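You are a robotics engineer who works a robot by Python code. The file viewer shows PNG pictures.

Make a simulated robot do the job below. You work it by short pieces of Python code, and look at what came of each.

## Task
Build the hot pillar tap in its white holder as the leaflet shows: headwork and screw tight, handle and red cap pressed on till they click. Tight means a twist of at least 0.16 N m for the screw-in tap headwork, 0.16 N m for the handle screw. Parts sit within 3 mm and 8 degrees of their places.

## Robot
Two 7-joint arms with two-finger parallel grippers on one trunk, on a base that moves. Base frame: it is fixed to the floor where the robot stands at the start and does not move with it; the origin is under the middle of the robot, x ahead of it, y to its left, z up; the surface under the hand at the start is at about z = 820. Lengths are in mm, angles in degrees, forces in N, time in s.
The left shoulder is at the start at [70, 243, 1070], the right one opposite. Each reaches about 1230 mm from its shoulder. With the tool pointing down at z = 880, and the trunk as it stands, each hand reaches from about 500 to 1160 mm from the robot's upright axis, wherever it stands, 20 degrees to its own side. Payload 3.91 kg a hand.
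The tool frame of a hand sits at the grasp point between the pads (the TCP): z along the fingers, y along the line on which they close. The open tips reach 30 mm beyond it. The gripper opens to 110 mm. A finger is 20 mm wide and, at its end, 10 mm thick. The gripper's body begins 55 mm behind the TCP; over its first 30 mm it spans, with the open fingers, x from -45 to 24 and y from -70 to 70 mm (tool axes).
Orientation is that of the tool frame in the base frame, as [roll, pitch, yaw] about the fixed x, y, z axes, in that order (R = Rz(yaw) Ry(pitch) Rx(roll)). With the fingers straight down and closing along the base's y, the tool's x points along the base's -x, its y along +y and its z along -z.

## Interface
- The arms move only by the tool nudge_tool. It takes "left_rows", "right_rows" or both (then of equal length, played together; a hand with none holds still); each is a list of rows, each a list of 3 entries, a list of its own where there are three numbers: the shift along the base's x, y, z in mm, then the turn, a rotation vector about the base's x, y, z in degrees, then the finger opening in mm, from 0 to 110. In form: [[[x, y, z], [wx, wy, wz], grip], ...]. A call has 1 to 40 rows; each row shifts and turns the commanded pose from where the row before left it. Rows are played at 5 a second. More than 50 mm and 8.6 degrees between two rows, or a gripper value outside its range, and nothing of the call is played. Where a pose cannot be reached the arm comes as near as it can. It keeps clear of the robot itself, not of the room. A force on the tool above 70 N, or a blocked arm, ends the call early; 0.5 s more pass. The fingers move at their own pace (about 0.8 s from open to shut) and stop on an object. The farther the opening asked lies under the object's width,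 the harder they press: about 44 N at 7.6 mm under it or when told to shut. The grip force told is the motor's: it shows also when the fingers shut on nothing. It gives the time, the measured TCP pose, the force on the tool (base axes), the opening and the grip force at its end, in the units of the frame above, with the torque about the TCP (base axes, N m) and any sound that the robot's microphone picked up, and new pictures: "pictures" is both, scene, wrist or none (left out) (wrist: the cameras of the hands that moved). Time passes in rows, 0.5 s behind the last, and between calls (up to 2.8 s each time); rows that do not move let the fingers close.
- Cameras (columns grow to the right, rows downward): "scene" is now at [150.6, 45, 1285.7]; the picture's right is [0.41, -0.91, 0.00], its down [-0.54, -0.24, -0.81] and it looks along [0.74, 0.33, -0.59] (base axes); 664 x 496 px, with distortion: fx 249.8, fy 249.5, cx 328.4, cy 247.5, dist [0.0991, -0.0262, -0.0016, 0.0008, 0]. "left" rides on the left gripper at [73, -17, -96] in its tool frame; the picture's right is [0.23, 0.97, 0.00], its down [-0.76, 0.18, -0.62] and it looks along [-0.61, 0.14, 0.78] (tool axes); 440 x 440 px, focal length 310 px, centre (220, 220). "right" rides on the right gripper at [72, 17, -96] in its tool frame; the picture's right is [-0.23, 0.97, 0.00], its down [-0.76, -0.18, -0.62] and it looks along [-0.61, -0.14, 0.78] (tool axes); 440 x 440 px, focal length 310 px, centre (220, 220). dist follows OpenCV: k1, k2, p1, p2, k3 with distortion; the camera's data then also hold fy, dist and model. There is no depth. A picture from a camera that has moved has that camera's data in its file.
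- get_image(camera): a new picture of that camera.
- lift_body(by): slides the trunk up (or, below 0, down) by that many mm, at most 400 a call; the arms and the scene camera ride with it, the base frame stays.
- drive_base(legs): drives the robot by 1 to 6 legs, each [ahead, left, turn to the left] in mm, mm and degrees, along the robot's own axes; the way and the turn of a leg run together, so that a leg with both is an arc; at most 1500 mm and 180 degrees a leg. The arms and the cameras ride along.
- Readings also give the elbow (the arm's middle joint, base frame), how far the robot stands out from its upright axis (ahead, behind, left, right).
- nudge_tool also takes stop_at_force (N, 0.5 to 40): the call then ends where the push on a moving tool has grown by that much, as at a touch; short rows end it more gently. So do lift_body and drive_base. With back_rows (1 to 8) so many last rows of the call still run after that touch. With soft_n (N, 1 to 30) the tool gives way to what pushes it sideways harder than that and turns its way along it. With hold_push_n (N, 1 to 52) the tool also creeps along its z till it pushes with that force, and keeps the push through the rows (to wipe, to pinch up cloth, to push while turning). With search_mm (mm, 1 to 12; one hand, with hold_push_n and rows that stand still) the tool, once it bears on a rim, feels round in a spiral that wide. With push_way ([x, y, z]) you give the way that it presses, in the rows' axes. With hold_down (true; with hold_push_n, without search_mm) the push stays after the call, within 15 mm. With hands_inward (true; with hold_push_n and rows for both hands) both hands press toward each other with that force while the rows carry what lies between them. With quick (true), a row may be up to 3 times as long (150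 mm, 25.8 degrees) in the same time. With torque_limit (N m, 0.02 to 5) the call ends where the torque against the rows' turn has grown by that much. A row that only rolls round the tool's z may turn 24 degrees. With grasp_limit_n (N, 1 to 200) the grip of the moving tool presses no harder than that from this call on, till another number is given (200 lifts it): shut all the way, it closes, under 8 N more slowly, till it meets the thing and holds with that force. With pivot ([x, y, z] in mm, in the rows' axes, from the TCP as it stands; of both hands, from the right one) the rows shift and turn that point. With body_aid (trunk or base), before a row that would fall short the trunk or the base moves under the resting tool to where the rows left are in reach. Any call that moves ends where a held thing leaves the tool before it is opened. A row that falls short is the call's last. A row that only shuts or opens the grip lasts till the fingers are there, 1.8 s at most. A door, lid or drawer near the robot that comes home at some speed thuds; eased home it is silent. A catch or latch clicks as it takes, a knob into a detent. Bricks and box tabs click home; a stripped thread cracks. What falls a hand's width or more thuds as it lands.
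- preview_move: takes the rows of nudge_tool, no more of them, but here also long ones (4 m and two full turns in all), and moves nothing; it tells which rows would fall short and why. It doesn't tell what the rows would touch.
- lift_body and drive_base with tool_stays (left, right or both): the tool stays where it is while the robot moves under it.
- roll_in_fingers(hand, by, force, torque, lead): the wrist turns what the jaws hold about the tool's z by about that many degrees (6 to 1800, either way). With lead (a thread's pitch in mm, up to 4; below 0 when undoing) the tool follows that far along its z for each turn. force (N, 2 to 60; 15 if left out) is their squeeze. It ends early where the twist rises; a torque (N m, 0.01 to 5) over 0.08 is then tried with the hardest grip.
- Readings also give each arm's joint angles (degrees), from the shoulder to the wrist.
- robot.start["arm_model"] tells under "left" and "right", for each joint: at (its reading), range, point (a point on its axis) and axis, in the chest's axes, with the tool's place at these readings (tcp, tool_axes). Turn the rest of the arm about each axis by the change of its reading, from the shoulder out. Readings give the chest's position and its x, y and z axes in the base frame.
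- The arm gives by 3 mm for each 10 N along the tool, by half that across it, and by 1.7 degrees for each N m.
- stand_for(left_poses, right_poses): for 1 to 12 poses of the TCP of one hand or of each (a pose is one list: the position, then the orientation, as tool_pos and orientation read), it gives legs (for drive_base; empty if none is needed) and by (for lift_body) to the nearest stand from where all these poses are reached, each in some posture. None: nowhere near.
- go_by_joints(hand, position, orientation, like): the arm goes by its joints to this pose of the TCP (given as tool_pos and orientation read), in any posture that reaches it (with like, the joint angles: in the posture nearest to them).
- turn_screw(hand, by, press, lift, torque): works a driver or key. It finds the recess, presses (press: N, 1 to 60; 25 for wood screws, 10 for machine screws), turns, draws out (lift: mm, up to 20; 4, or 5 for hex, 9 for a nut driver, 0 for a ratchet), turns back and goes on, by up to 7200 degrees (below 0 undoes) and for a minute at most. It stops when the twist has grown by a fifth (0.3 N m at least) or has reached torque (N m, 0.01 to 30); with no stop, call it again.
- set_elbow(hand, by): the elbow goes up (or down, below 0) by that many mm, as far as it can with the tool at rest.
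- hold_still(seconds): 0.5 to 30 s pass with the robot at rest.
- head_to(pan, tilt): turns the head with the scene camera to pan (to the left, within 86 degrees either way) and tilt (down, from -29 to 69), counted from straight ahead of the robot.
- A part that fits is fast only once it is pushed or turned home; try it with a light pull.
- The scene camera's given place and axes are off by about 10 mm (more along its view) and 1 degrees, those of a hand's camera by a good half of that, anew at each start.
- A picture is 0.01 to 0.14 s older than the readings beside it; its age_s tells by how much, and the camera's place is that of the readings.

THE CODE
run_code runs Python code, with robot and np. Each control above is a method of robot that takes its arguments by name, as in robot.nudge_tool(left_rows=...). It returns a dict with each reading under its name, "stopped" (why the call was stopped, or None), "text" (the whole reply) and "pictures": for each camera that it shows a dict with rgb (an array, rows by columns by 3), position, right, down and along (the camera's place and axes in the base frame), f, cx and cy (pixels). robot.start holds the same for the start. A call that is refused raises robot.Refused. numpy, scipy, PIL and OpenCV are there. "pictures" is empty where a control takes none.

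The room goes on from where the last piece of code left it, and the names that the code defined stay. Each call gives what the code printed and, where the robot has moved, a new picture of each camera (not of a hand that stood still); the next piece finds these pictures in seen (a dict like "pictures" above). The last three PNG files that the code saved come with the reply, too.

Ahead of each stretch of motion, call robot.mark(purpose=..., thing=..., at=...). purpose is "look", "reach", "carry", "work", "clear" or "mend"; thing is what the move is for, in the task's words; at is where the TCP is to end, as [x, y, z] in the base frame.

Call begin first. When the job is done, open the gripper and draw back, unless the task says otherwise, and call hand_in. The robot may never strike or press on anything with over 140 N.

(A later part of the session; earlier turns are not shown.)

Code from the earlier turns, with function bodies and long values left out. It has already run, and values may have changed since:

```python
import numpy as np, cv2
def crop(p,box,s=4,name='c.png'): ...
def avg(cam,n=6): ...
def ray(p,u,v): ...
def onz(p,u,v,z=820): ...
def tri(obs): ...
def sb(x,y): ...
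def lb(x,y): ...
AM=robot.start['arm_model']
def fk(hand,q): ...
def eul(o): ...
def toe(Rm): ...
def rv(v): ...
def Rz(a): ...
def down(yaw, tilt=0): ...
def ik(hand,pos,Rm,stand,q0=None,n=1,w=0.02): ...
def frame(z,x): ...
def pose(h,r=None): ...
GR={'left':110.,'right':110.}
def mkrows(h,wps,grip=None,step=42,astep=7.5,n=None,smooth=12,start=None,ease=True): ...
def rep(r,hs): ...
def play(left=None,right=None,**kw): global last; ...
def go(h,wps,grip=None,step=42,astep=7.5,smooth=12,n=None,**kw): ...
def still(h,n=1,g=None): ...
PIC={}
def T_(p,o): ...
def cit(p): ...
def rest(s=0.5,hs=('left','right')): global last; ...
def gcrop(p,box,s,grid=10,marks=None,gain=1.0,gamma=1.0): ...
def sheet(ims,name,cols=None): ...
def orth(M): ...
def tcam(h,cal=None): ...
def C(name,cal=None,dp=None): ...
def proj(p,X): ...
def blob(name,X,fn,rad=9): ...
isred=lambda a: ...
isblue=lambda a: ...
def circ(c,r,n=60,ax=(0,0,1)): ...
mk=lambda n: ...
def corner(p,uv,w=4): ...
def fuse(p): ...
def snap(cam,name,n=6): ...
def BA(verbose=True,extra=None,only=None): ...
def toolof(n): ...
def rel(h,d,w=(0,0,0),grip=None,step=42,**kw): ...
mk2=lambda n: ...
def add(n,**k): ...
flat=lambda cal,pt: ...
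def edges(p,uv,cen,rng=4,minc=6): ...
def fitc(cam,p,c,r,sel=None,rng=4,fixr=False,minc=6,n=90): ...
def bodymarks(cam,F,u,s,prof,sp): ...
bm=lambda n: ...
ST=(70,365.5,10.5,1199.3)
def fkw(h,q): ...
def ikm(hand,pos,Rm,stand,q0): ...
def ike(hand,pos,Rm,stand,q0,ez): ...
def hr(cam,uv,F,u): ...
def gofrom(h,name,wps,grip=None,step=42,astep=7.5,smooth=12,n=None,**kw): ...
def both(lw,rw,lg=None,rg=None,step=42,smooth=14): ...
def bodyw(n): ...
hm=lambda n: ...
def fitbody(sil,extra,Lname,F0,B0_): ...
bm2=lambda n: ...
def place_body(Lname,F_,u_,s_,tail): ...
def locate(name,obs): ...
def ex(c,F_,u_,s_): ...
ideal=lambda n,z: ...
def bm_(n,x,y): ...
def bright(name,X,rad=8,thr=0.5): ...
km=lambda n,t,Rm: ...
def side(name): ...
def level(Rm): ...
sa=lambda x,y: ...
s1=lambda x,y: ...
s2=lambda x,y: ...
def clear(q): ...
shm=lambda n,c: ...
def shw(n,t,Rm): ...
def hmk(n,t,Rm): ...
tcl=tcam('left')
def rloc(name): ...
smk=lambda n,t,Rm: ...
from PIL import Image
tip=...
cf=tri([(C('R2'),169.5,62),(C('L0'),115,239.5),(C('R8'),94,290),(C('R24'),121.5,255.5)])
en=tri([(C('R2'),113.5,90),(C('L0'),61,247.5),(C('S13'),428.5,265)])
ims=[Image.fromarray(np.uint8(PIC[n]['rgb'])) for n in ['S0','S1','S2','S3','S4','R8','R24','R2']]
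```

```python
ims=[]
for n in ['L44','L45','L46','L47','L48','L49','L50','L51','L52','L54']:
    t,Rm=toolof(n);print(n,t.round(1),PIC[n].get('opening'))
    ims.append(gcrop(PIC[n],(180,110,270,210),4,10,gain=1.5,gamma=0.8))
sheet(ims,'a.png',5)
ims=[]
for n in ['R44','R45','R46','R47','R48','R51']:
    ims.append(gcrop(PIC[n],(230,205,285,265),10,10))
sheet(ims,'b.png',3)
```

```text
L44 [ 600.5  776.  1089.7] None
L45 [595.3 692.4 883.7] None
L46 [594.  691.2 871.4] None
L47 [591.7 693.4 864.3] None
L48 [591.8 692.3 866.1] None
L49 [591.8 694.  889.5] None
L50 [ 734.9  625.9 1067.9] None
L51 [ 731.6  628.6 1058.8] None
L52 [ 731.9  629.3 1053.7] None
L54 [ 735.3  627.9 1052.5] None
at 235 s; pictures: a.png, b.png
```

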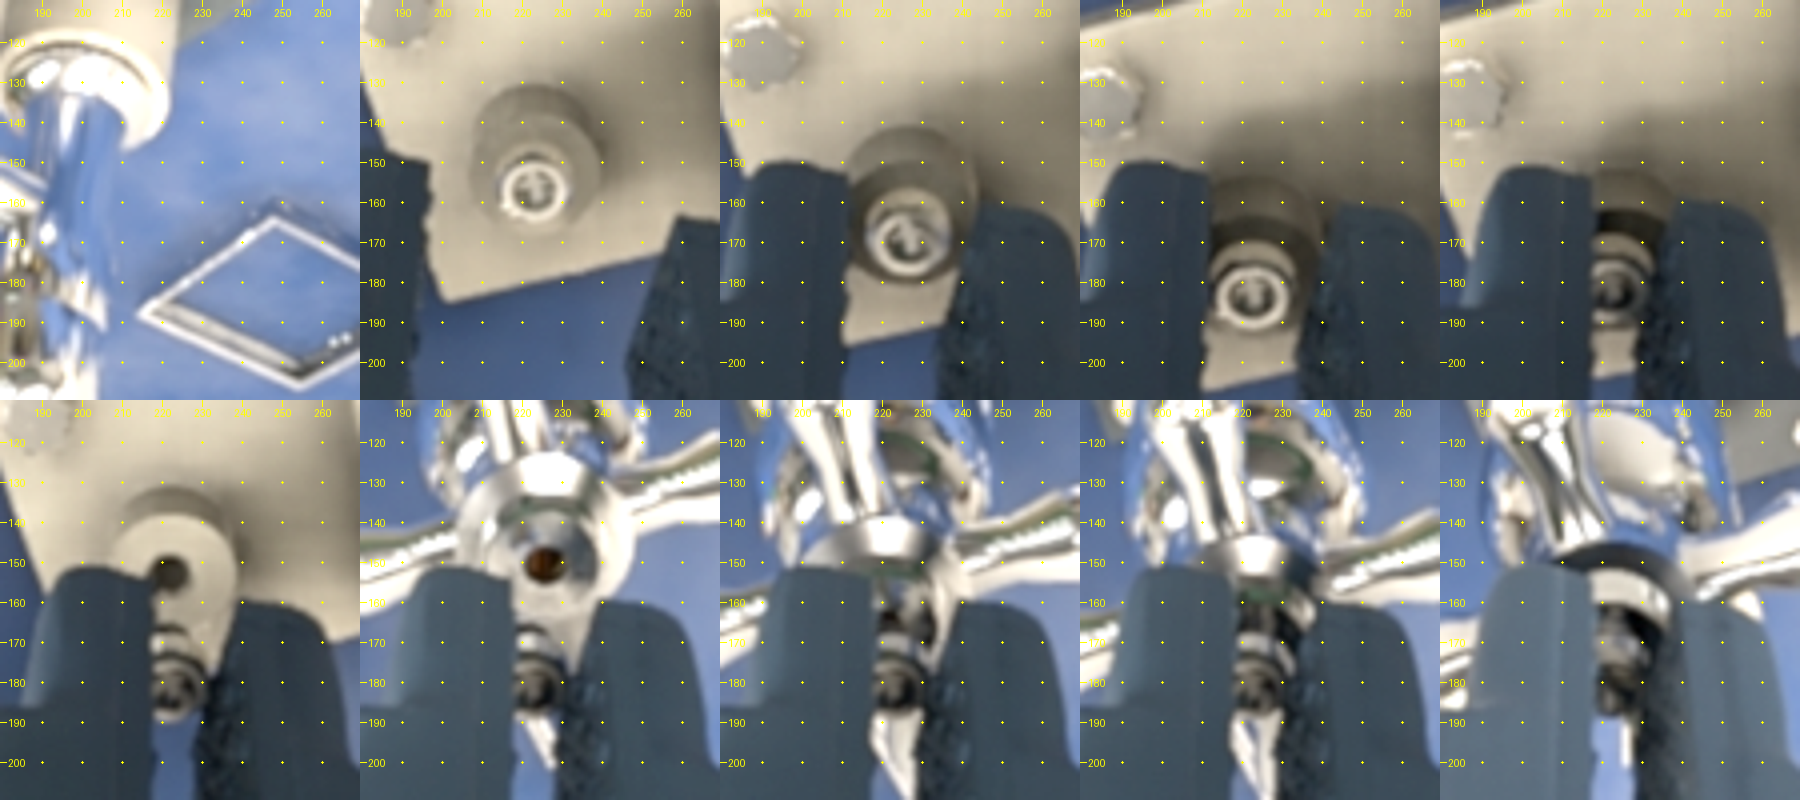

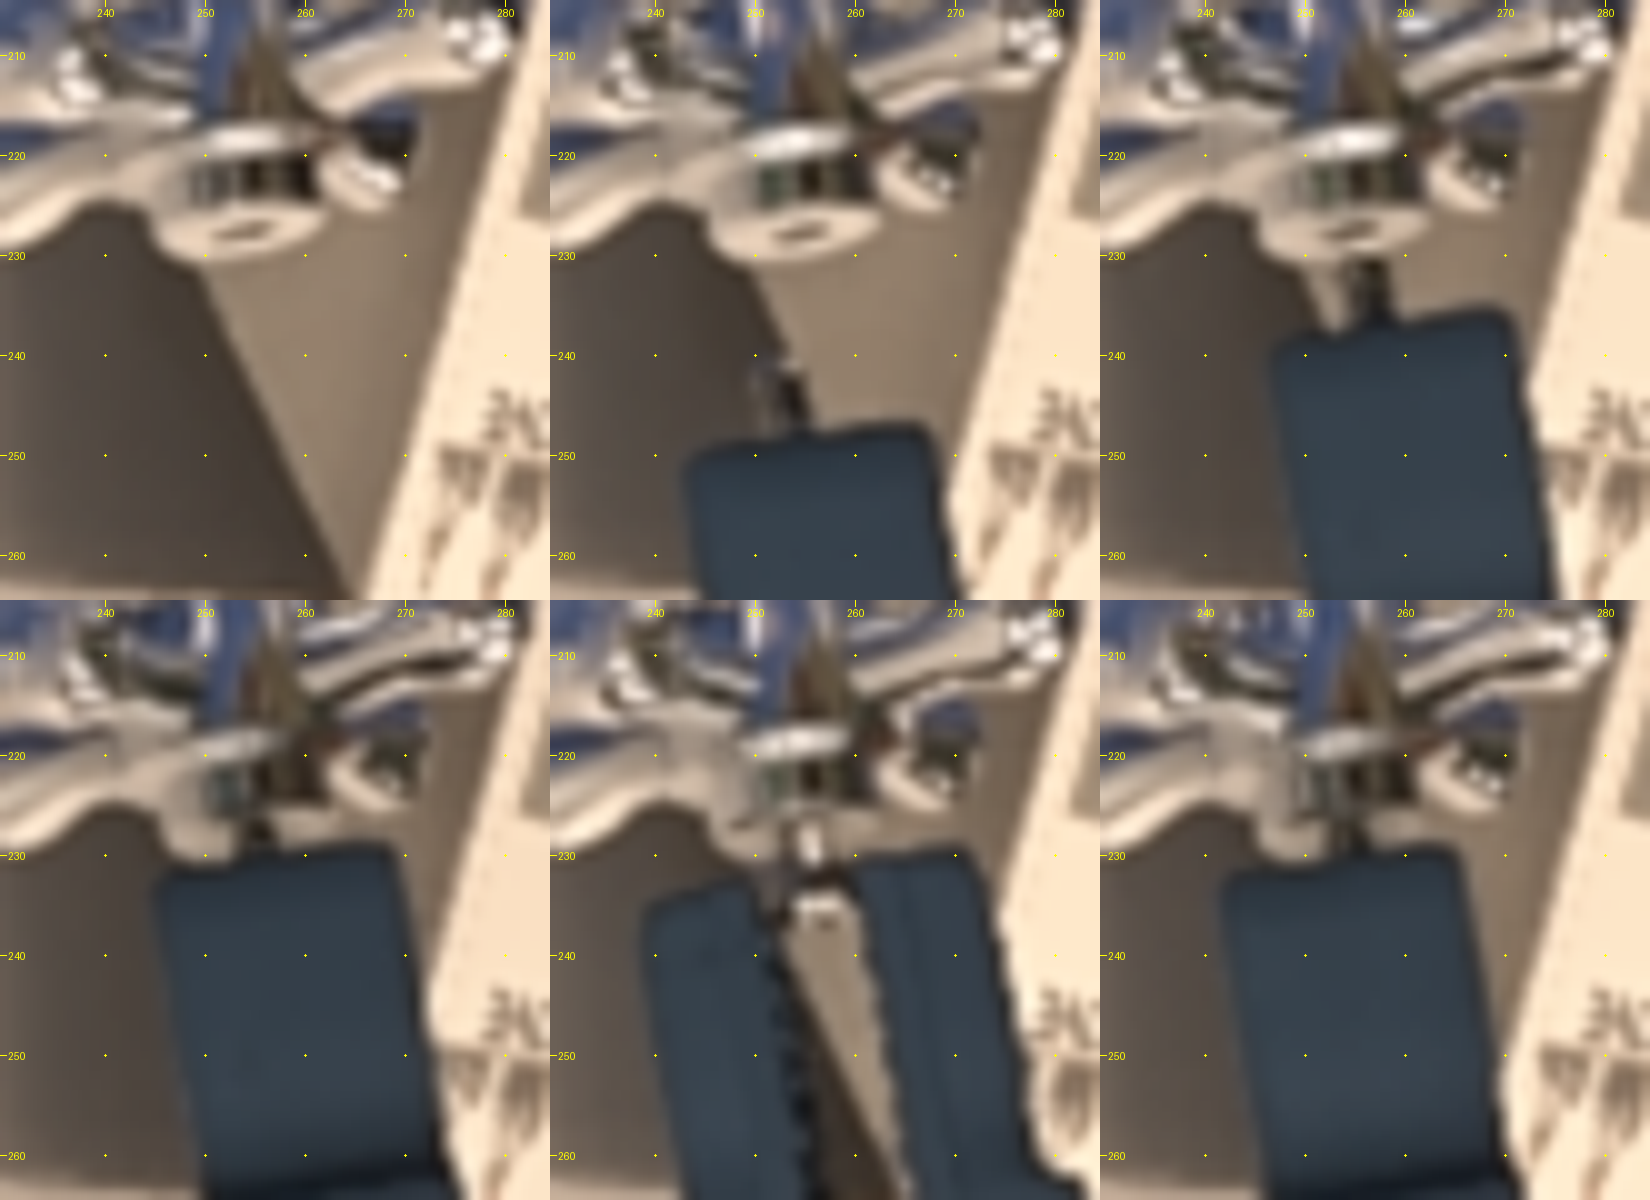

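```python
p,Rm=pose('left')
d=-1.8*Rm[:,0];d[2]=0
robot.mark(purpose='work',thing='handle screw',at=[733.5,627.8,1048.5])
zt=Rm[:,2]
rows=[[[0,0,-1.3],[0,0,0],0.0],[[0,0,0],[0,0,0],17.0],[[float(d[0]),float(d[1]),-0.4],[0,0,0],17.0]]
for a in [14,22,22,22,14]:
    rows.append([[0,0,0],[float(x) for x in -zt*a],17.0])
rows+= [[[0,0,0],[0,0,0],17.0]]*2
r=play(left=rows)
snap('left','L55');snap('right','R52')
t,Rm=toolof('L55');print(t,toe(Rm) if 'toe' in globals() else '')
ax=np.array([[0,0,z] for z in (24,26,28.15,30,33)])
sheet([gcrop(PIC['L55'],(185,135,265,215),10,10,marks=[(proj(tcl,ax),(255,0,0))],gain=1.4,gamma=0.8),gcrop(PIC['R52'],(230,205,285,260),14.5,5)],'a.png')
```

```text
left pos [733.5, 628.9, 1052.7] ori [-179.6, 0.0, 72.3] F [-1.2, 0.1, 0.5] T [0.01, -0.01, 0.0] open 17.3 gf 0.1 q [83.5, 42.6, -75.8, 113.6, 89.2, -100.9, -48.1] elb [441.6, 1032.5, 1158.2]
  t 237.2 stopped None chest [79.4, 368.9, 1194.1] ['left_mean force: [0.01, 0.05, 0.01]', 'right_mean force: [0.18, 0.39, 0.29]', "left joints allow a turn about the tool's z of: [120.0, -220.0]"]
[ 733.24  629.41 1052.81] [-179.66    0.01   72.22]
at 237 s; pictures: scene, left, a.png
```

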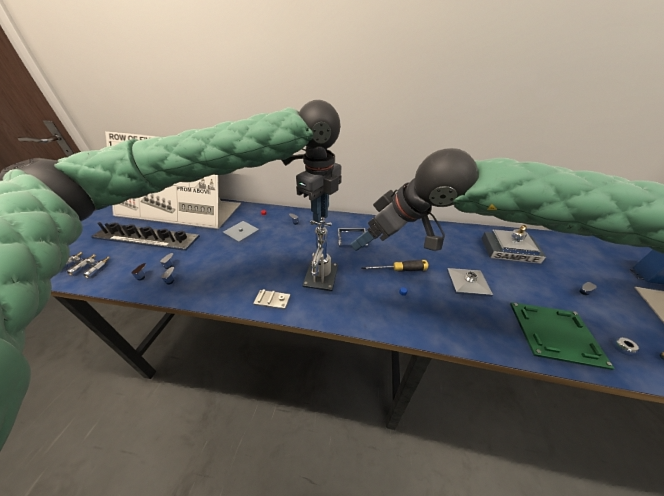

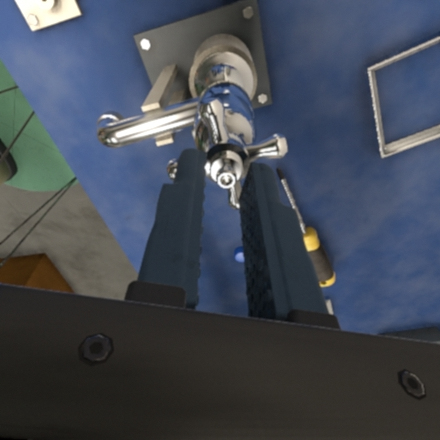

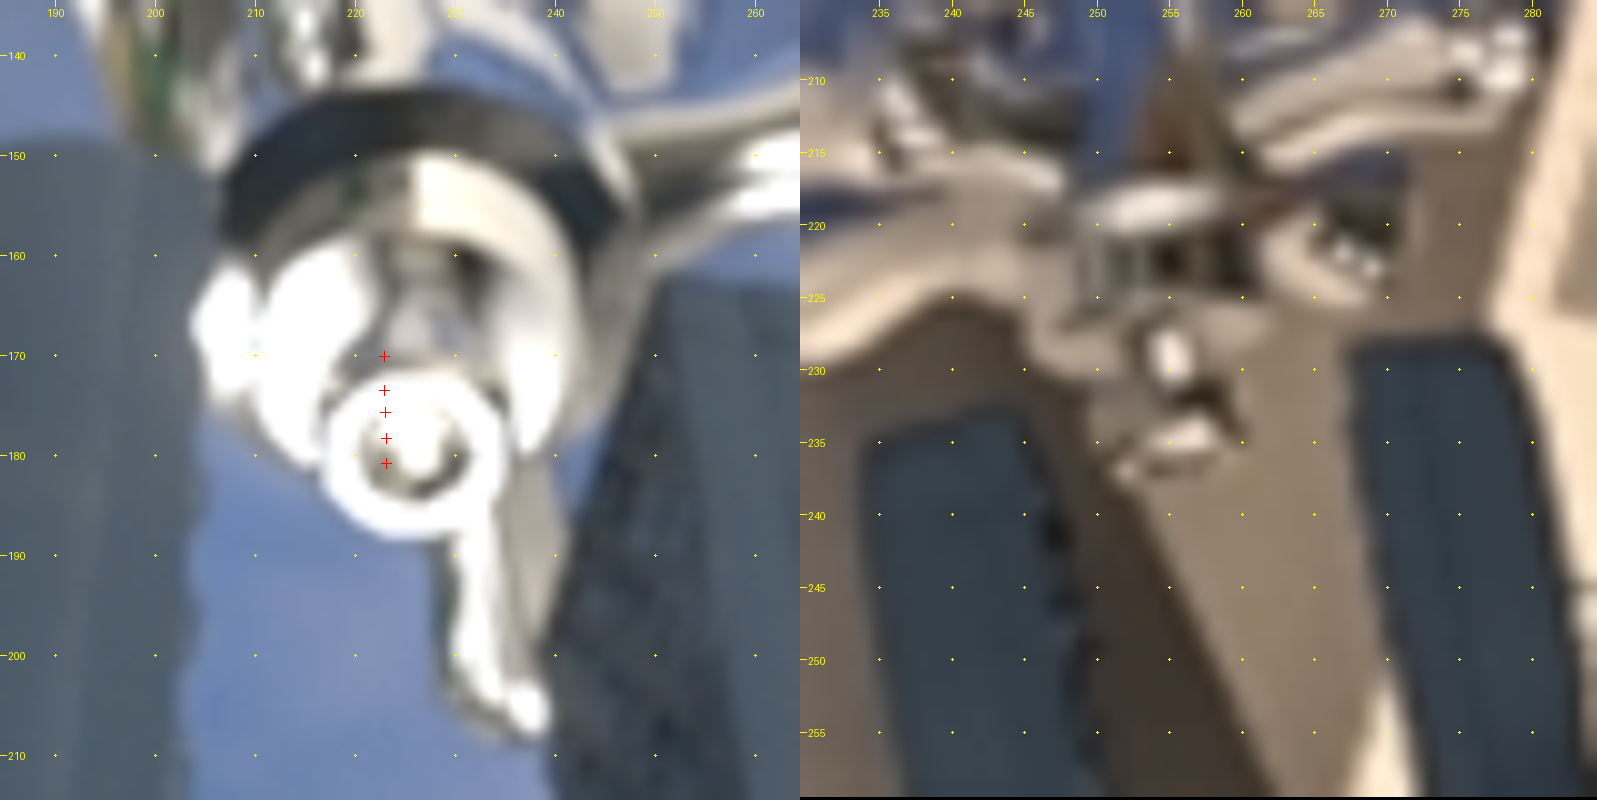

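```python
o,dv=ray(tcl,226,180);X=o+dv*(25.7-o[2])/dv[2];print(X)
t,Rm=toolof('L55');d=Rm@np.array([X[0],X[1]*0.9,0]);print(d)
r=play(left=[[[float(d[0]),float(d[1]),-0.6],[0,0,0],17.0]]+still('left',1))
snap('left','L56');snap('right','R53')
t,Rm=toolof('L56');print(t)
sheet([gcrop(PIC['L56'],(185,135,265,215),10,10,marks=[(proj(tcl,ax),(255,0,0))],gain=1.0,gamma=1),gcrop(PIC['R53'],(230,205,285,260),14.5,5)],'a.png')
```

```text
[-0.33  1.36 25.7 ]
[ 1.06 -0.68 -0.01]
left pos [733.3, 627.7, 1053.2] ori [-179.6, 0.0, 72.1] F [0.2, 1.2, -0.7] T [0.01, -0.01, -0.01] open 17.3 gf 0.0 q [83.5, 42.5, -75.8, 113.5, 89.1, -100.9, -48.3] elb [443.7, 1031.0, 1157.7]
  t 238.0 stopped None chest [79.7, 369.1, 1194.1] ["left joints allow a turn about the tool's z of: [120.0, -220.0]"]
[ 733.26  628.53 1052.78]
at 238 s; pictures: scene, a.png
```

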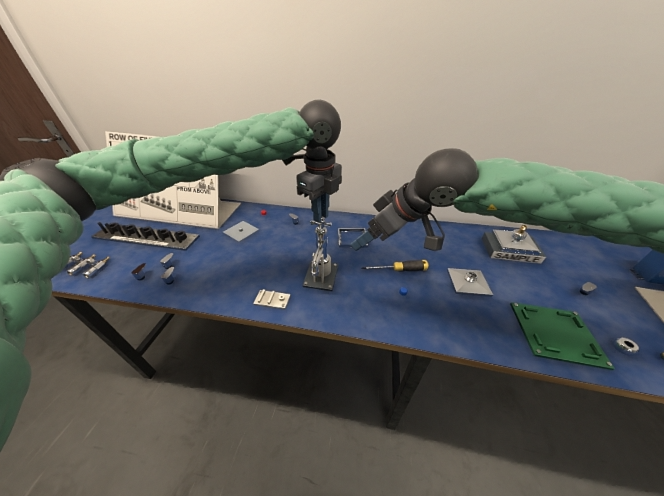

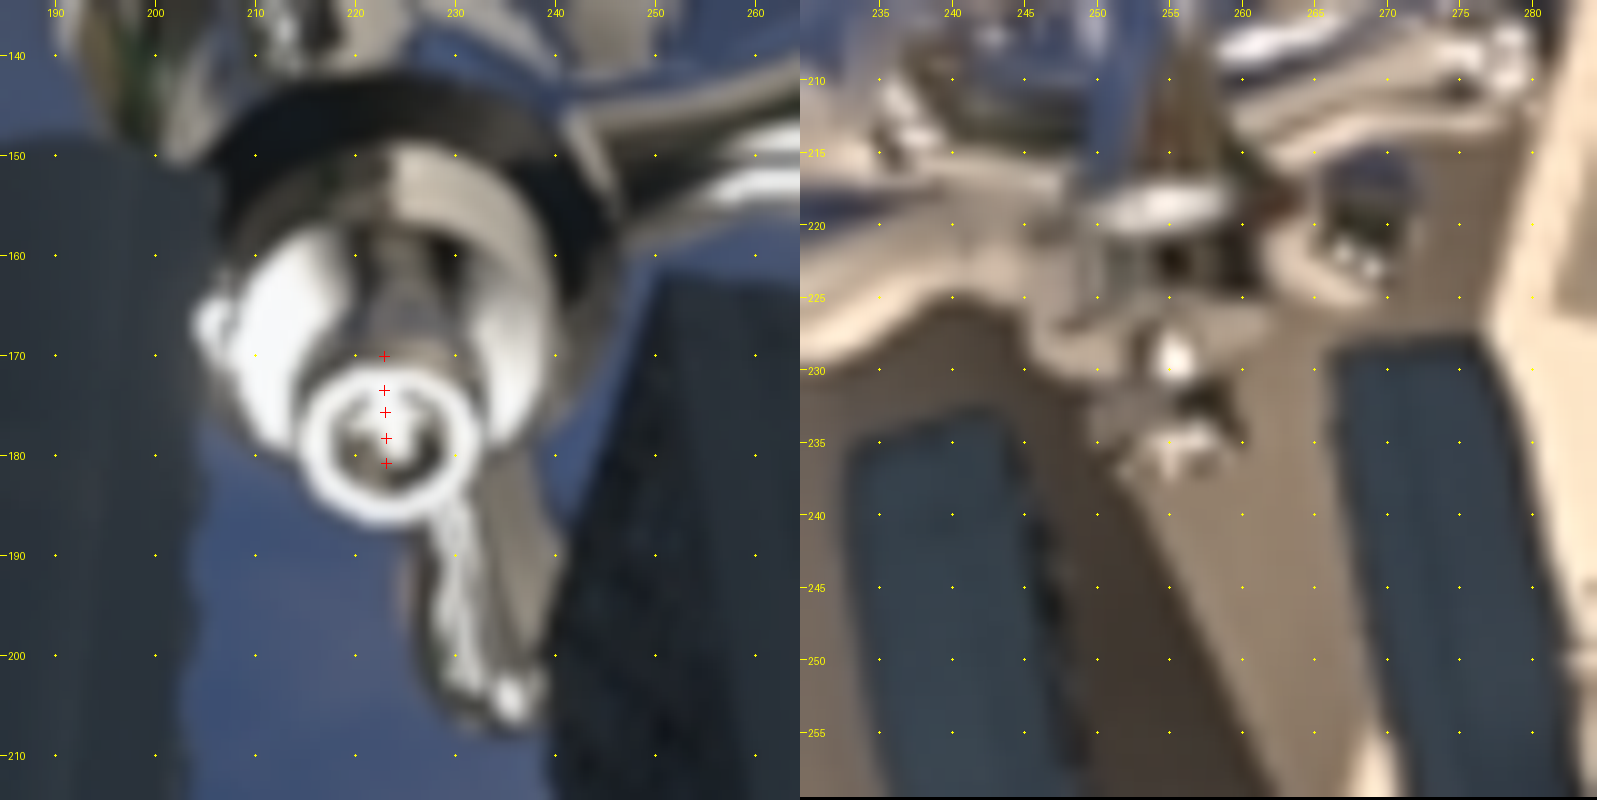

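```python
r=play(left=[[[0,0,-0.5],[0,0,0],17.0]],grasp_limit_n=200)
last=robot.roll_in_fingers(hand='left',by=720,force=15,torque=0.22,lead=0.8)
print(last['text']);GR['left']=last['left_opening']
snap('left','L57');snap('right','R54')
t,Rm=toolof('L57');print(t)
sheet([gcrop(PIC['L57'],(185,135,265,215),10,10,marks=[(proj(tcl,ax),(255,0,0))],gain=1.0,gamma=1),gcrop(PIC['R54'],(230,205,285,260),14.5,5)],'a.png')
```

```text
left pos [734.8, 628.3, 1052.2] ori [-179.6, 0.0, 72.1] F [0.7, 0.9, 0.4] T [0.02, 0.0, 0.03] open 17.3 gf 0.0 q [83.5, 42.5, -75.8, 113.5, 89.1, -100.9, -48.3] elb [444.4, 1028.5, 1155.9]
  t 238.5 stopped None chest [79.6, 369.1, 1194.1] ["left joints allow a turn about the tool's z of: [120.0, -220.0]"]
clock: 269.4
left_tool_pos: [734.2, 627.0, 1050.3]
left_orientation: [-179.2, 0.3, 71.3]
left_wrist_force: [-0.3, 0.1, 0.4]
left_mean force: [-0.18, 0.3, -0.77]
left_wrist_torque: [-0.01, 0.02, 0.0]
left_opening: 14.7
left_grip_force: 0.0
left_joint angles: [69.9, 38.2, -58.9, 113.3, 82.2, -112.9, -50.1]
left_elbow: [452.6, 1002.9, 1058.7]
right_tool_pos: [685.8, 481.3, 1053.2]
right_orientation: [179.6, 35.1, -108.5]
right_wrist_force: [0.7, 0.8, 0.3]
right_mean force: [0.18, 0.2, 0.58]
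right_wrist_torque: [0.02, -0.01, 0.02]
right_opening: 79.9
right_grip_force: 0.2
right_joint angles: [84.2, 43.6, -81.0, 129.1, -105.4, 64.5, -153.3]
right_elbow: [654.5, -121.6, 1159.6]
trunk travel left (down, up): [-640.0, 300.0]
robot x, y, heading: [70.0, 365.5, 10.5]
stands out: [764.0, 270.0, 646.0, 673.0]
chest position: [79.7, 369.0, 1194.4]
chest axes: [[0.9828, 0.1846, -0.0097], [-0.1846, 0.9828, 0.0], [0.0096, 0.0018, 1.0]]
head pan, tilt: [9.9, 40.0]
fingers rolled: 720.0
strokes: 6
[ 733.81  628.56 1050.33]
at 269 s; pictures: scene, a.png
```

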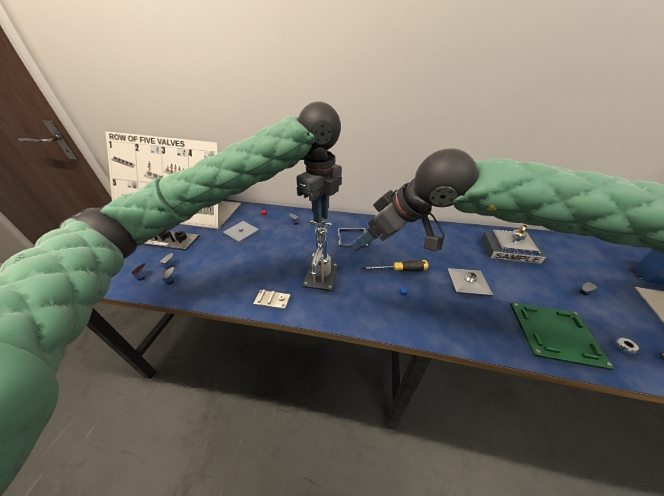

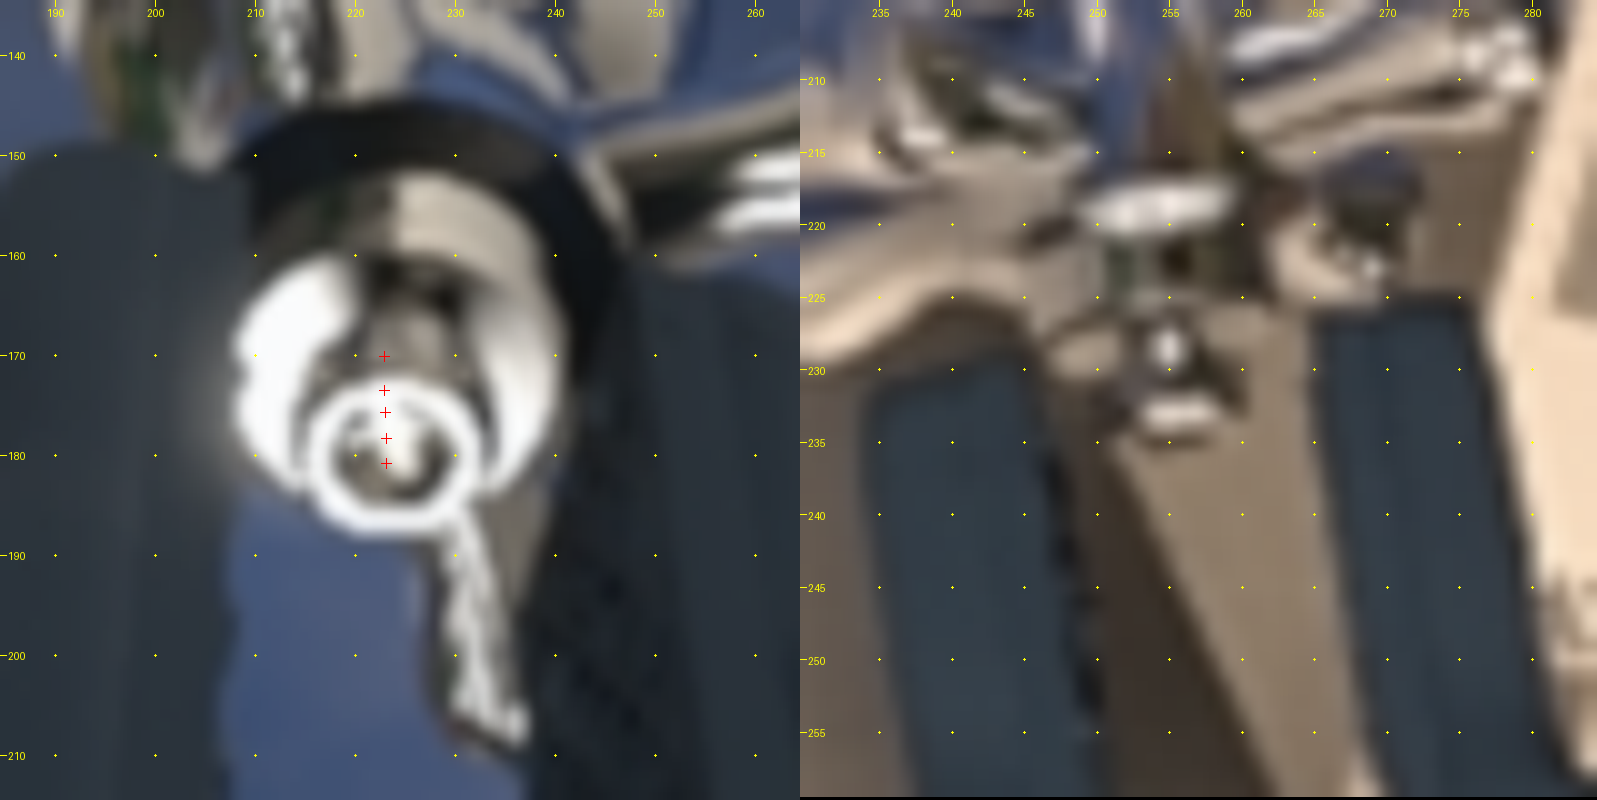

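```python
last=robot.roll_in_fingers(hand='left',by=720,force=15,torque=0.22,lead=0.7)
def brief(r): print('\n'.join(l for l in r['text'].split('\n') if not l.startswith(('right','chest','head','stands','trunk','robot'))))
brief(last);GR['left']=last['left_opening']
snap('left','L58');snap('right','R55')
t,Rm=toolof('L58');print(t)
sheet([gcrop(PIC['L58'],(185,135,265,215),10,10,marks=[(proj(tcl,ax),(255,0,0))],gain=1.0,gamma=1),gcrop(PIC['R55'],(230,205,285,260),14.5,5)],'a.png')
```

```text
clock: 300.2
left_tool_pos: [734.1, 628.2, 1048.4]
left_orientation: [-179.0, -0.4, 70.8]
left_wrist_force: [-1.1, 0.5, -0.6]
left_mean force: [-0.33, -0.21, -0.36]
left_wrist_torque: [0.02, -0.02, 0.0]
left_opening: 14.7
left_grip_force: 0.0
left_joint angles: [69.8, 38.0, -59.0, 113.3, 81.6, -113.3, -50.6]
left_elbow: [452.7, 1000.2, 1059.8]
fingers rolled: 720.0
strokes: 6
[ 733.76  629.   1048.35]
at 300 s; pictures: scene, a.png
```

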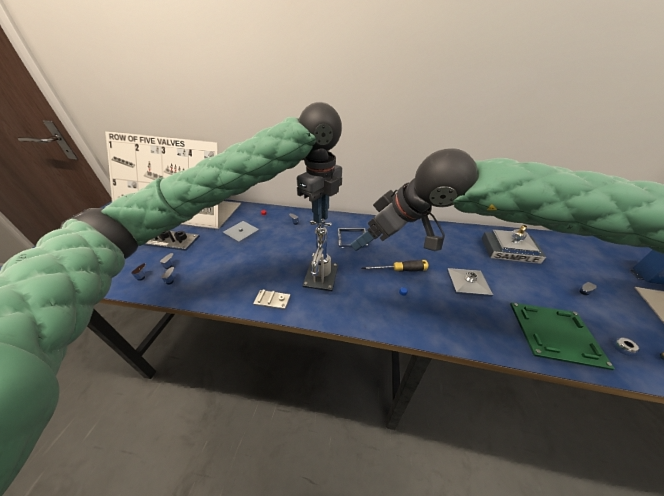

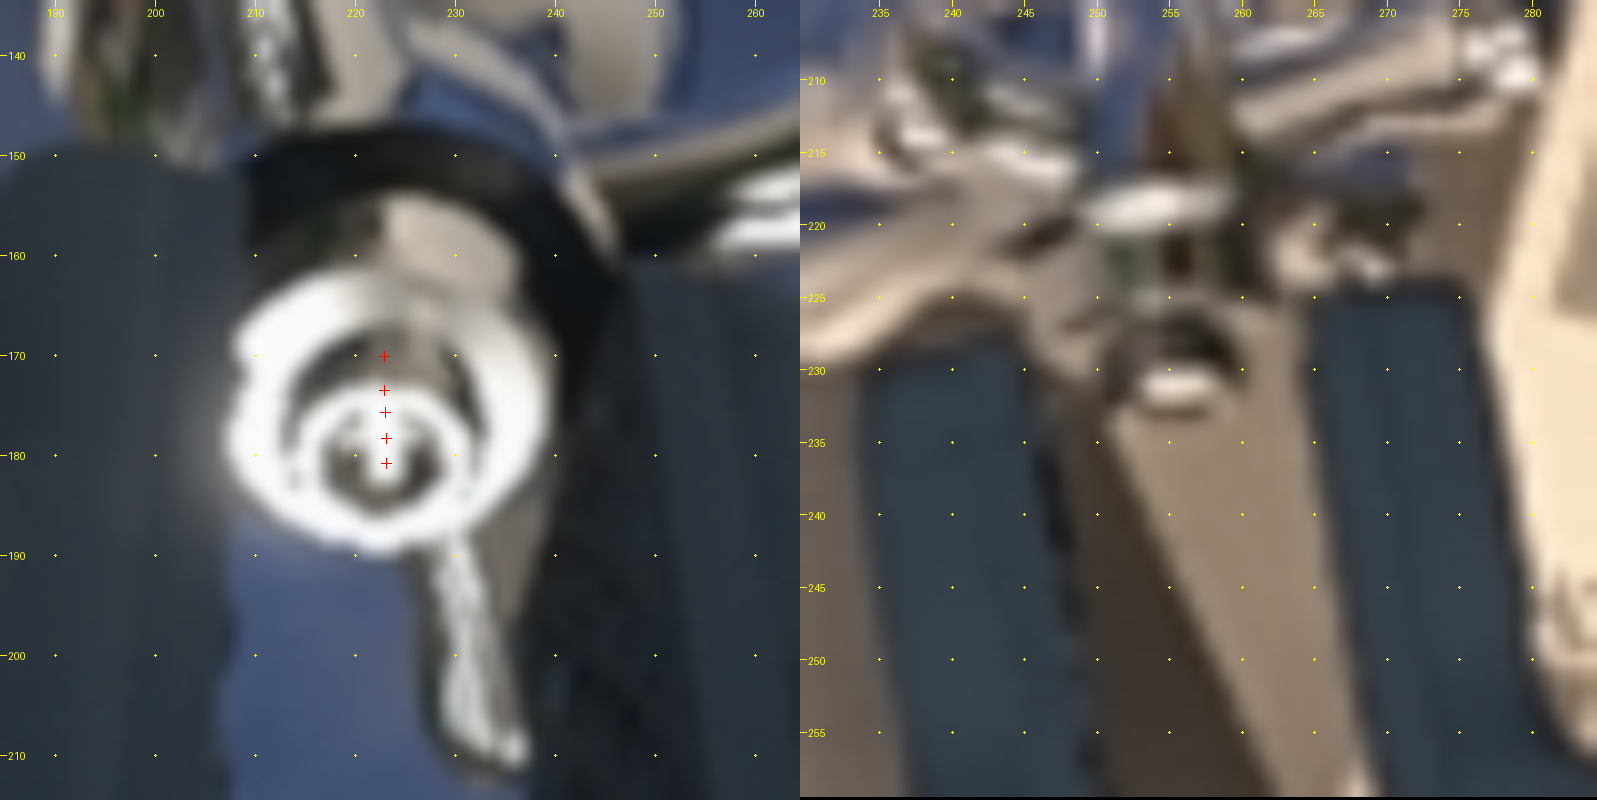

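```python
last=robot.roll_in_fingers(hand='left',by=720,force=15,torque=0.22,lead=0.05)
brief(last);GR['left']=last['left_opening']
snap('left','L59');snap('right','R56')
t,Rm=toolof('L59');print(t)
sheet([gcrop(PIC['L59'],(185,135,265,215),10,10,marks=[(proj(tcl,ax),(255,0,0))],gain=1.0,gamma=1),gcrop(PIC['R56'],(230,205,285,260),14.5,5)],'a.png')
```

```text
clock: 321.0
left_tool_pos: [735.3, 628.1, 1048.9]
left_orientation: [-179.1, -0.6, 77.1]
left_wrist_force: [0.3, -0.5, -1.1]
left_mean force: [-0.58, 0.28, 0.85]
left_wrist_torque: [0.0, 0.02, -0.01]
left_opening: 15.4
left_grip_force: 0.1
left_joint angles: [70.0, 37.8, -59.1, 113.1, 81.6, -113.6, -44.3]
left_elbow: [454.7, 999.3, 1059.6]
fingers rolled: 159.0
strokes: 5
stopped: it turns too hard, or the strokes slip, at about 0.19 N m
[ 735.64  628.49 1049.03]
at 321 s; pictures: scene, left, a.png
```

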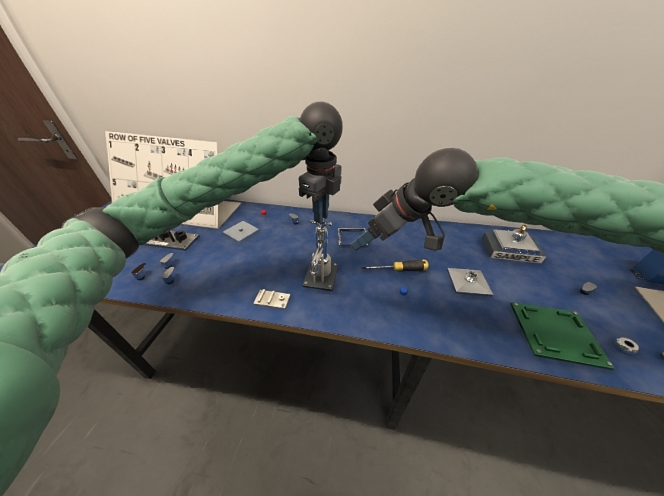

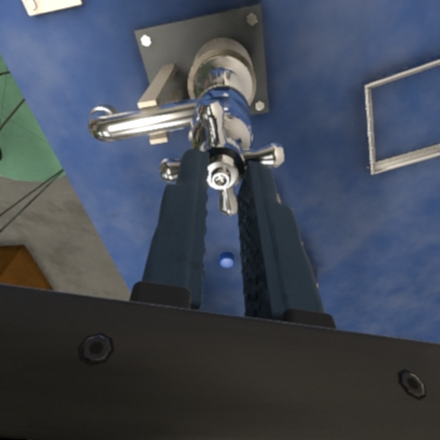

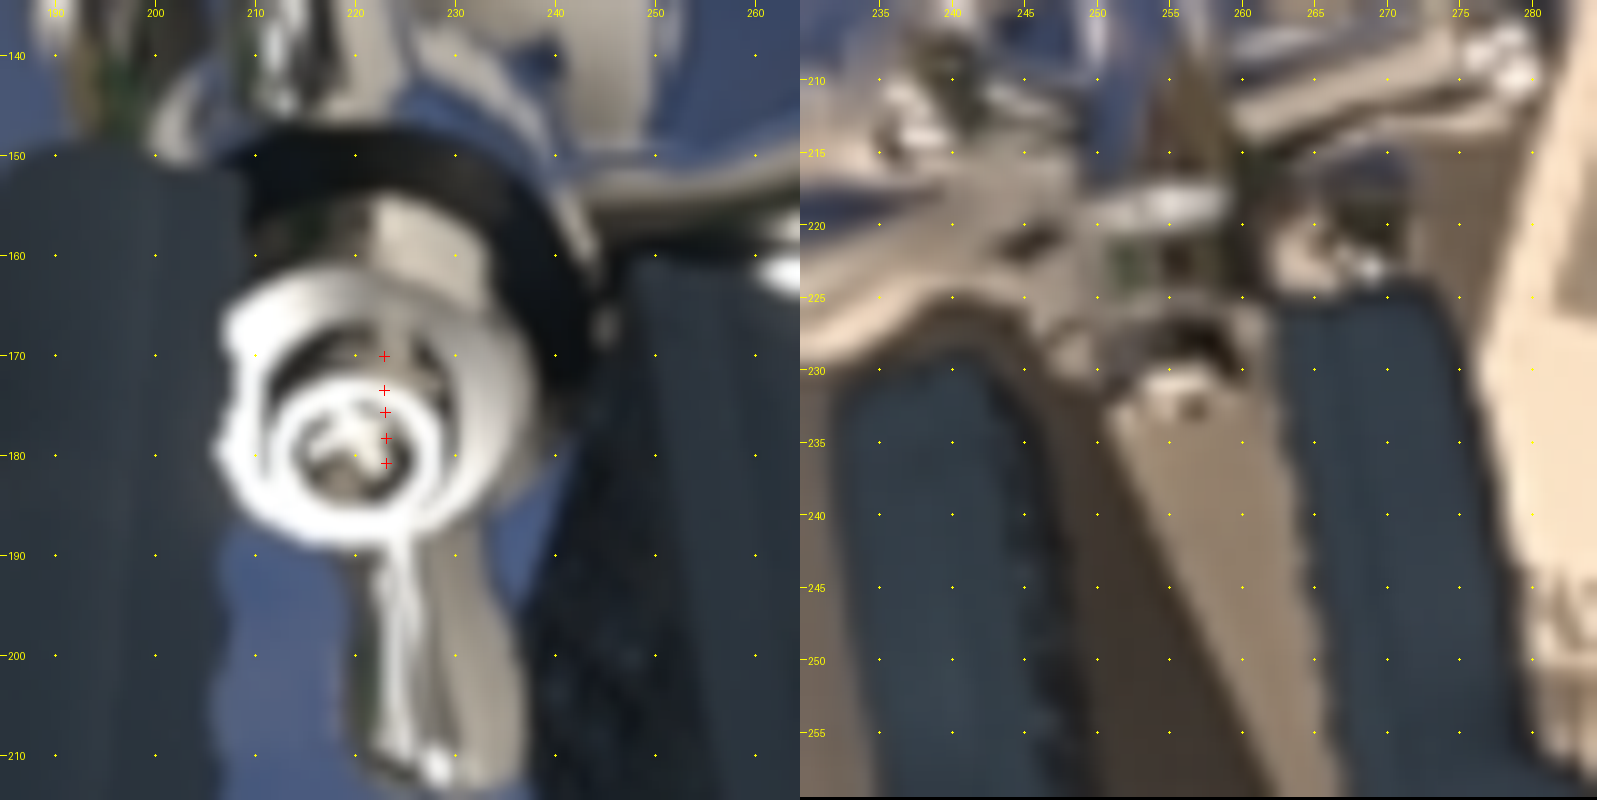

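```python
def samp(h,n=12):
    T=[];F=[];c=[]
    for i in range(n):
        r=robot.get_image(camera=h);T.append(r[h+'_wrist_torque']);F.append(r[h+'_wrist_force']);c.append(r['clock'])
    T=np.array(T);F=np.array(F)
    print('clock',c[0],c[-1],'Tz',T[:,2],'\n mean T',T.mean(0).round(3).tolist(),'F',F.mean(0).round(2));return T,F
T0,F0=samp('left',16)
o,dv=ray(tcl,219.8,179.7);X=o+dv*(25.3-o[2])/dv[2];print(X)
t,Rm=toolof('L59');d=Rm@np.array([X[0],X[1],0]);print(d)
```

```text
Traceback (most recent call last):
  File "code104", line 7, in <module>
    T0,F0=samp('left',16)
          ~~~~^^^^^^^^^^^
  File "code104", line 4, in samp
    r=robot.get_image(camera=h);T.append(r[h+'_wrist_torque']);F.append(r[h+'_wrist_force']);c.append(r['clock'])
                                         ~^^^^^^^^^^^^^^^^^^^
KeyError: 'left_wrist_torque'
at 321 s; pictures: none, as the robot has not moved
```

```python
r=robot.preview_move(left_rows=still('left',1));print(r.keys())
def samp(h,n=6):
    global last
    T=[];F=[];c=[]
    for i in range(n):
        r=robot.hold_still(seconds=0.5);last=r;T.append(r[h+'_wrist_torque']);F.append(r[h+'_mean force']);c.append(r['clock'])
    T=np.array(T);F=np.array(F)
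    print('clock',c[0],c[-1],'Tz',T[:,2].tolist(),'\n mean T',T.mean(0).round(3).tolist(),'F',F.mean(0).round(2));return T,F
o,dv=ray(tcl,219.8,179.7);X=o+dv*(25.3-o[2])/dv[2];print(X)
t,Rm=toolof('L59');d=Rm@np.array([X[0],X[1],0]);print(d)
print(last['left_wrist_torque'])
```

```text
dict_keys(['stopped', 'text', 'every row is in reach', 'pictures'])
[-0.54 -1.34 25.3 ]
[-1.42 -0.23  0.02]
[0.0, 0.02, -0.01]
at 321 s; pictures: scene
```

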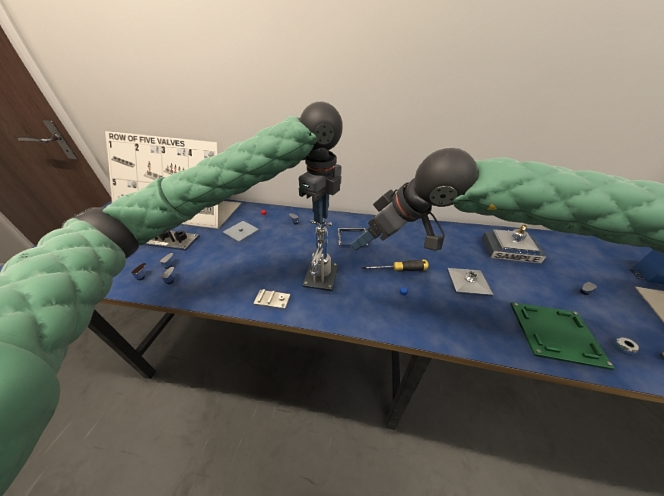

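```python
robot.mark(purpose='work',thing='handle screw',at=[734.1,628.3,1048.3])
r=play(left=[[[float(d[0]),float(d[1]),-0.8],[0,0,0],15.4],[[0,0,0],[0,0,0],15.4],[[0,0,0],[0,0,0],0.0]]+still('left',2,0))
snap('left','L60');snap('right','R57')
t,Rm=toolof('L60');print(t)
zt=Rm[:,2]
r=play(left=[[[0,0,0],[float(x) for x in zt*3],0.0] for i in range(7)],torque_limit=0.25)
T1,F1=samp('left',4)
snap('left','L61');snap('right','R58')
sheet([gcrop(PIC['L60'],(185,135,265,215),8,10,marks=[(proj(tcl,ax),(255,0,0))]),gcrop(PIC['R57'],(230,205,285,260),11.6,5),gcrop(PIC['L61'],(185,135,265,215),8,10,marks=[(proj(tcl,ax),(255,0,0))]),gcrop(PIC['R58'],(230,205,285,260),11.6,5)],'a.png',2)
```

```text
left pos [732.8, 629.5, 1048.2] ori [-179.1, -0.6, 77.1] F [0.6, -0.2, 0.6] T [0.02, -0.03, 0.01] open 7.8 gf 43.8 q [71.1, 38.5, -60.5, 113.3, 82.4, -112.5, -44.1] elb [453.3, 1003.7, 1068.2]
  t 322.5 stopped None chest [78.2, 370.2, 1193.8] ['left_mean force: [0.27, -0.19, 0.31]', 'right_mean force: [-0.04, 0.0, -0.07]', "left joints allow a turn about the tool's z of: [120.0, -210.0]"]
[ 733.63  628.83 1047.83]
left pos [732.3, 629.5, 1048.3] ori [-178.9, -0.3, 56.4] F [1.3, -0.7, -0.6] T [-0.09, -0.09, 0.08] open 7.8 gf 44.2 q [81.5, 41.9, -73.8, 113.4, 88.1, -103.1, -63.8] elb [447.9, 1026.4, 1144.6]
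  t 324.6 stopped None chest [79.0, 370.5, 1194.7] ["left joints allow a turn about the tool's z of: [100.0, -230.0]"]
clock 325.1 326.6 Tz [0.05, 0.04, -0.01, 0.05] 
 mean T [-0.023, -0.05, 0.032] F [ 0.54 -0.32 -0.08]
at 327 s; pictures: scene, left, a.png
```

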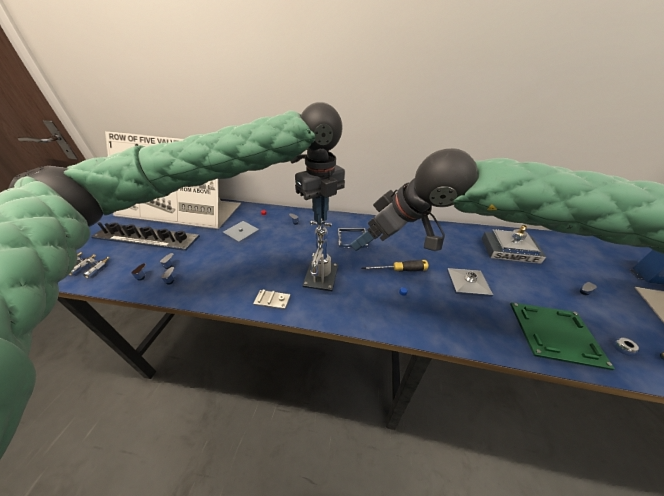

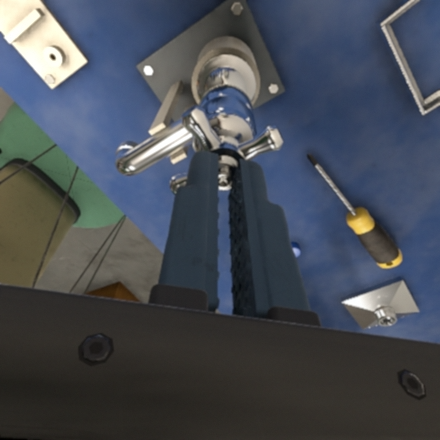

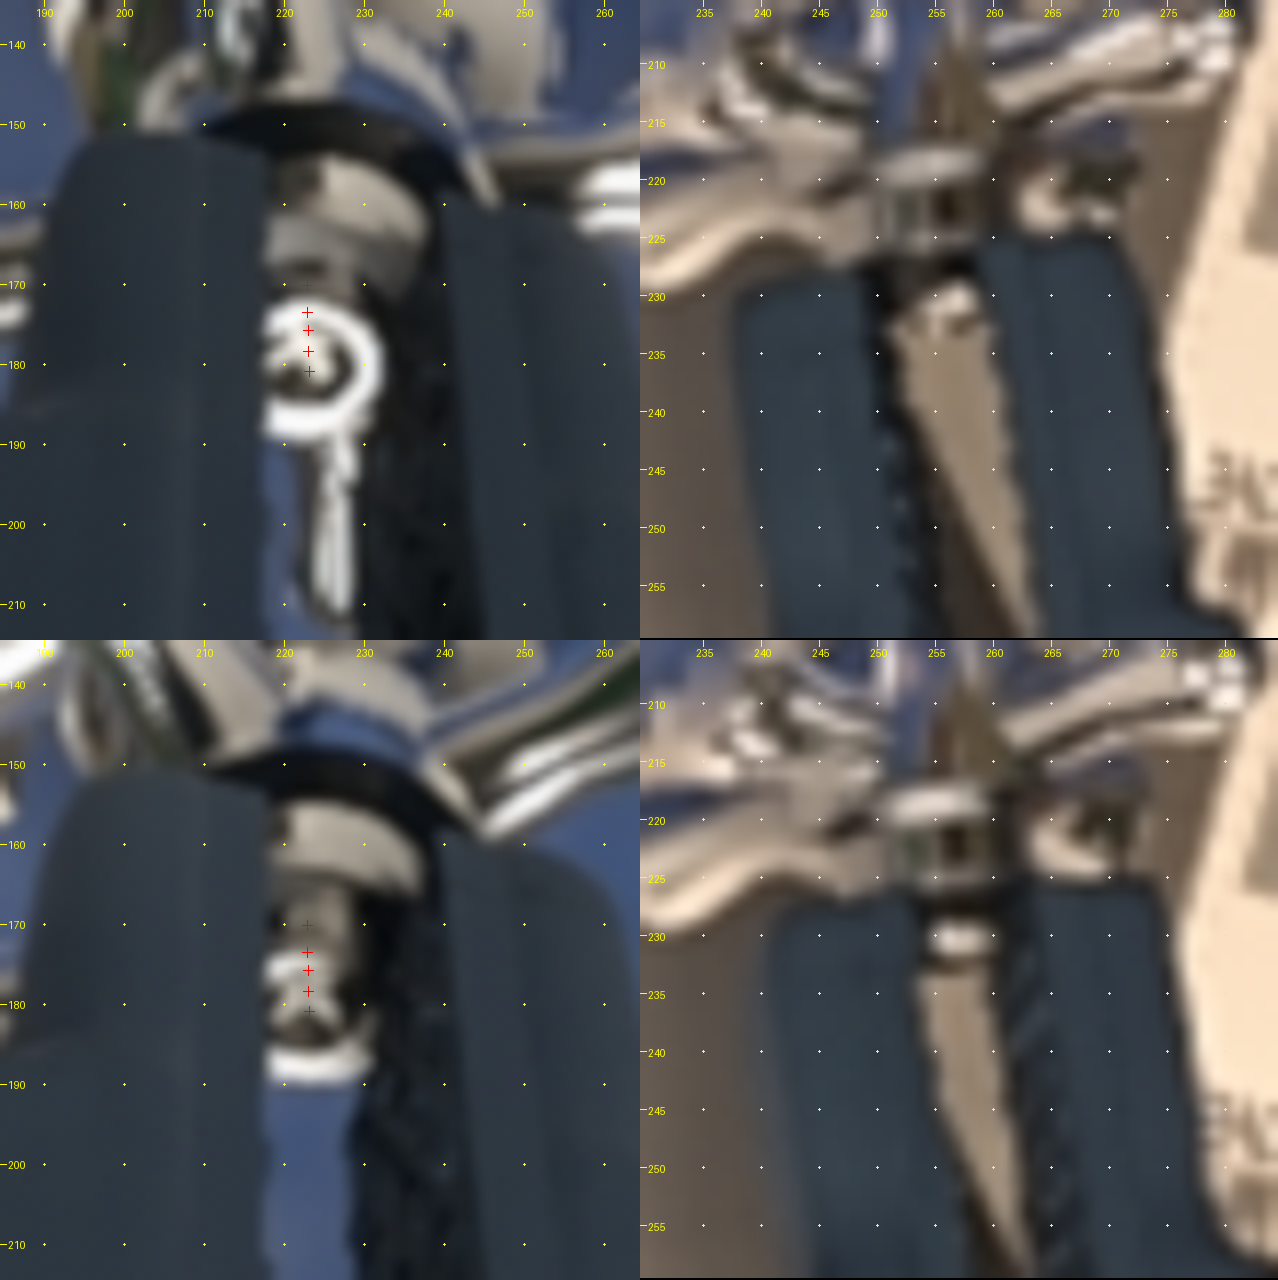

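```python
sheet([gcrop(PIC['L61'],(295,140,415,280),8,10)],'a.png')
q0=last['right_joint angles']
for nm,pos,Rm in [('pre',[838,395,920],down(-68.5,4)),('pick',[838,395,850],down(-68.5,4)),('mid',[770,440,1000],down(0,45)),('h50',[690,510,1080],down(50,90)),('h70',[690,510,1080],down(70,90)),('h90',[720,500,1080],down(90,90)),('obs',[690,500,1050],down(72,55))]:
    o=ike('right',pos,Rm,ST,q0,1130);print(nm,o);q0=o[0]
q0=last['left_joint angles']
for nm,pos,Rm in [('h',[690,510,1133],down(-18)),('h+',[690,510,1200],down(-18)),('h90',[720,500,1133],down(0)),('scr',[734,628,1215],down(-18))]:
    for ez in (1100,1200):
        o=ike('left',pos,Rm,ST,q0,ez);print(nm,o)
```

```text
pre (array([  81.,   38.,  -87.,  104., -100.,   92.,  -35.]), 0.0, 22.8, array([ 675.,  -75., 1130.]))
pick (array([  82.,   37.,  -96.,  102., -101.,   84.,  -34.]), 0.0, 30.8, array([ 678.,  -68., 1130.]))
mid (array([  81.,   36.,  -88.,  126., -142.,   98.,  -84.]), 0.0, 16.6, array([ 680.,  -63., 1130.]))
h50 (array([  81.,   44.,  -97.,  137., -197.,   54.,  -85.]), 0.0, -33.0, array([ 646., -132., 1130.]))
h70 (array([  80.,   49.,  -94.,  133., -202.,   25.,  -80.]), 0.0, -37.9, array([ 620., -172., 1130.]))
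h90 (array([  79.,   51.,  -91.,  122., -161.,   -9., -120.]), 0.0, 2.6, array([ 612., -183., 1130.]))
obs (array([  79.,   47.,  -83.,  131., -122.,   45., -148.]), 0.0, 12.8, array([ 634., -152., 1130.]))
h (array([  76.,   28.,  -59.,  116.,   89., -117.,   57.]), 0.0, -2.4, array([ 530.,  923., 1100.]))
h (array([  89.,   32.,  -74.,  116.,   96., -105.,   56.]), 0.0, 10.5, array([ 515.,  958., 1200.]))
h+ (array([  76.,   23.,  -50.,  114.,   91., -126.,   58.]), 0.0, -11.3, array([ 553.,  887., 1100.]))
h+ (array([  88.,   30.,  -65.,  114.,   99., -112.,   57.]), 0.0, 2.5, array([ 530.,  939., 1200.]))
h90 (array([  76.,   25.,  -59.,  112.,   87., -118.,   72.]), 0.0, -2.5, array([ 541.,  906., 1100.]))
h90 (array([  89.,   30.,  -74.,  112.,   95., -105.,   72.]), 0.0, 10.4, array([ 528.,  942., 1200.]))
scr (array([  75.,   30.,  -45.,  109.,   88., -129.,   44.]), 0.0, -13.7, array([ 510.,  950., 1100.]))
scr (array([  88.,   38.,  -63.,  109.,   97., -114.,   43.]), 0.0, 0.5, array([ 476., 1001., 1200.]))
at 327 s; pictures: a.png
```

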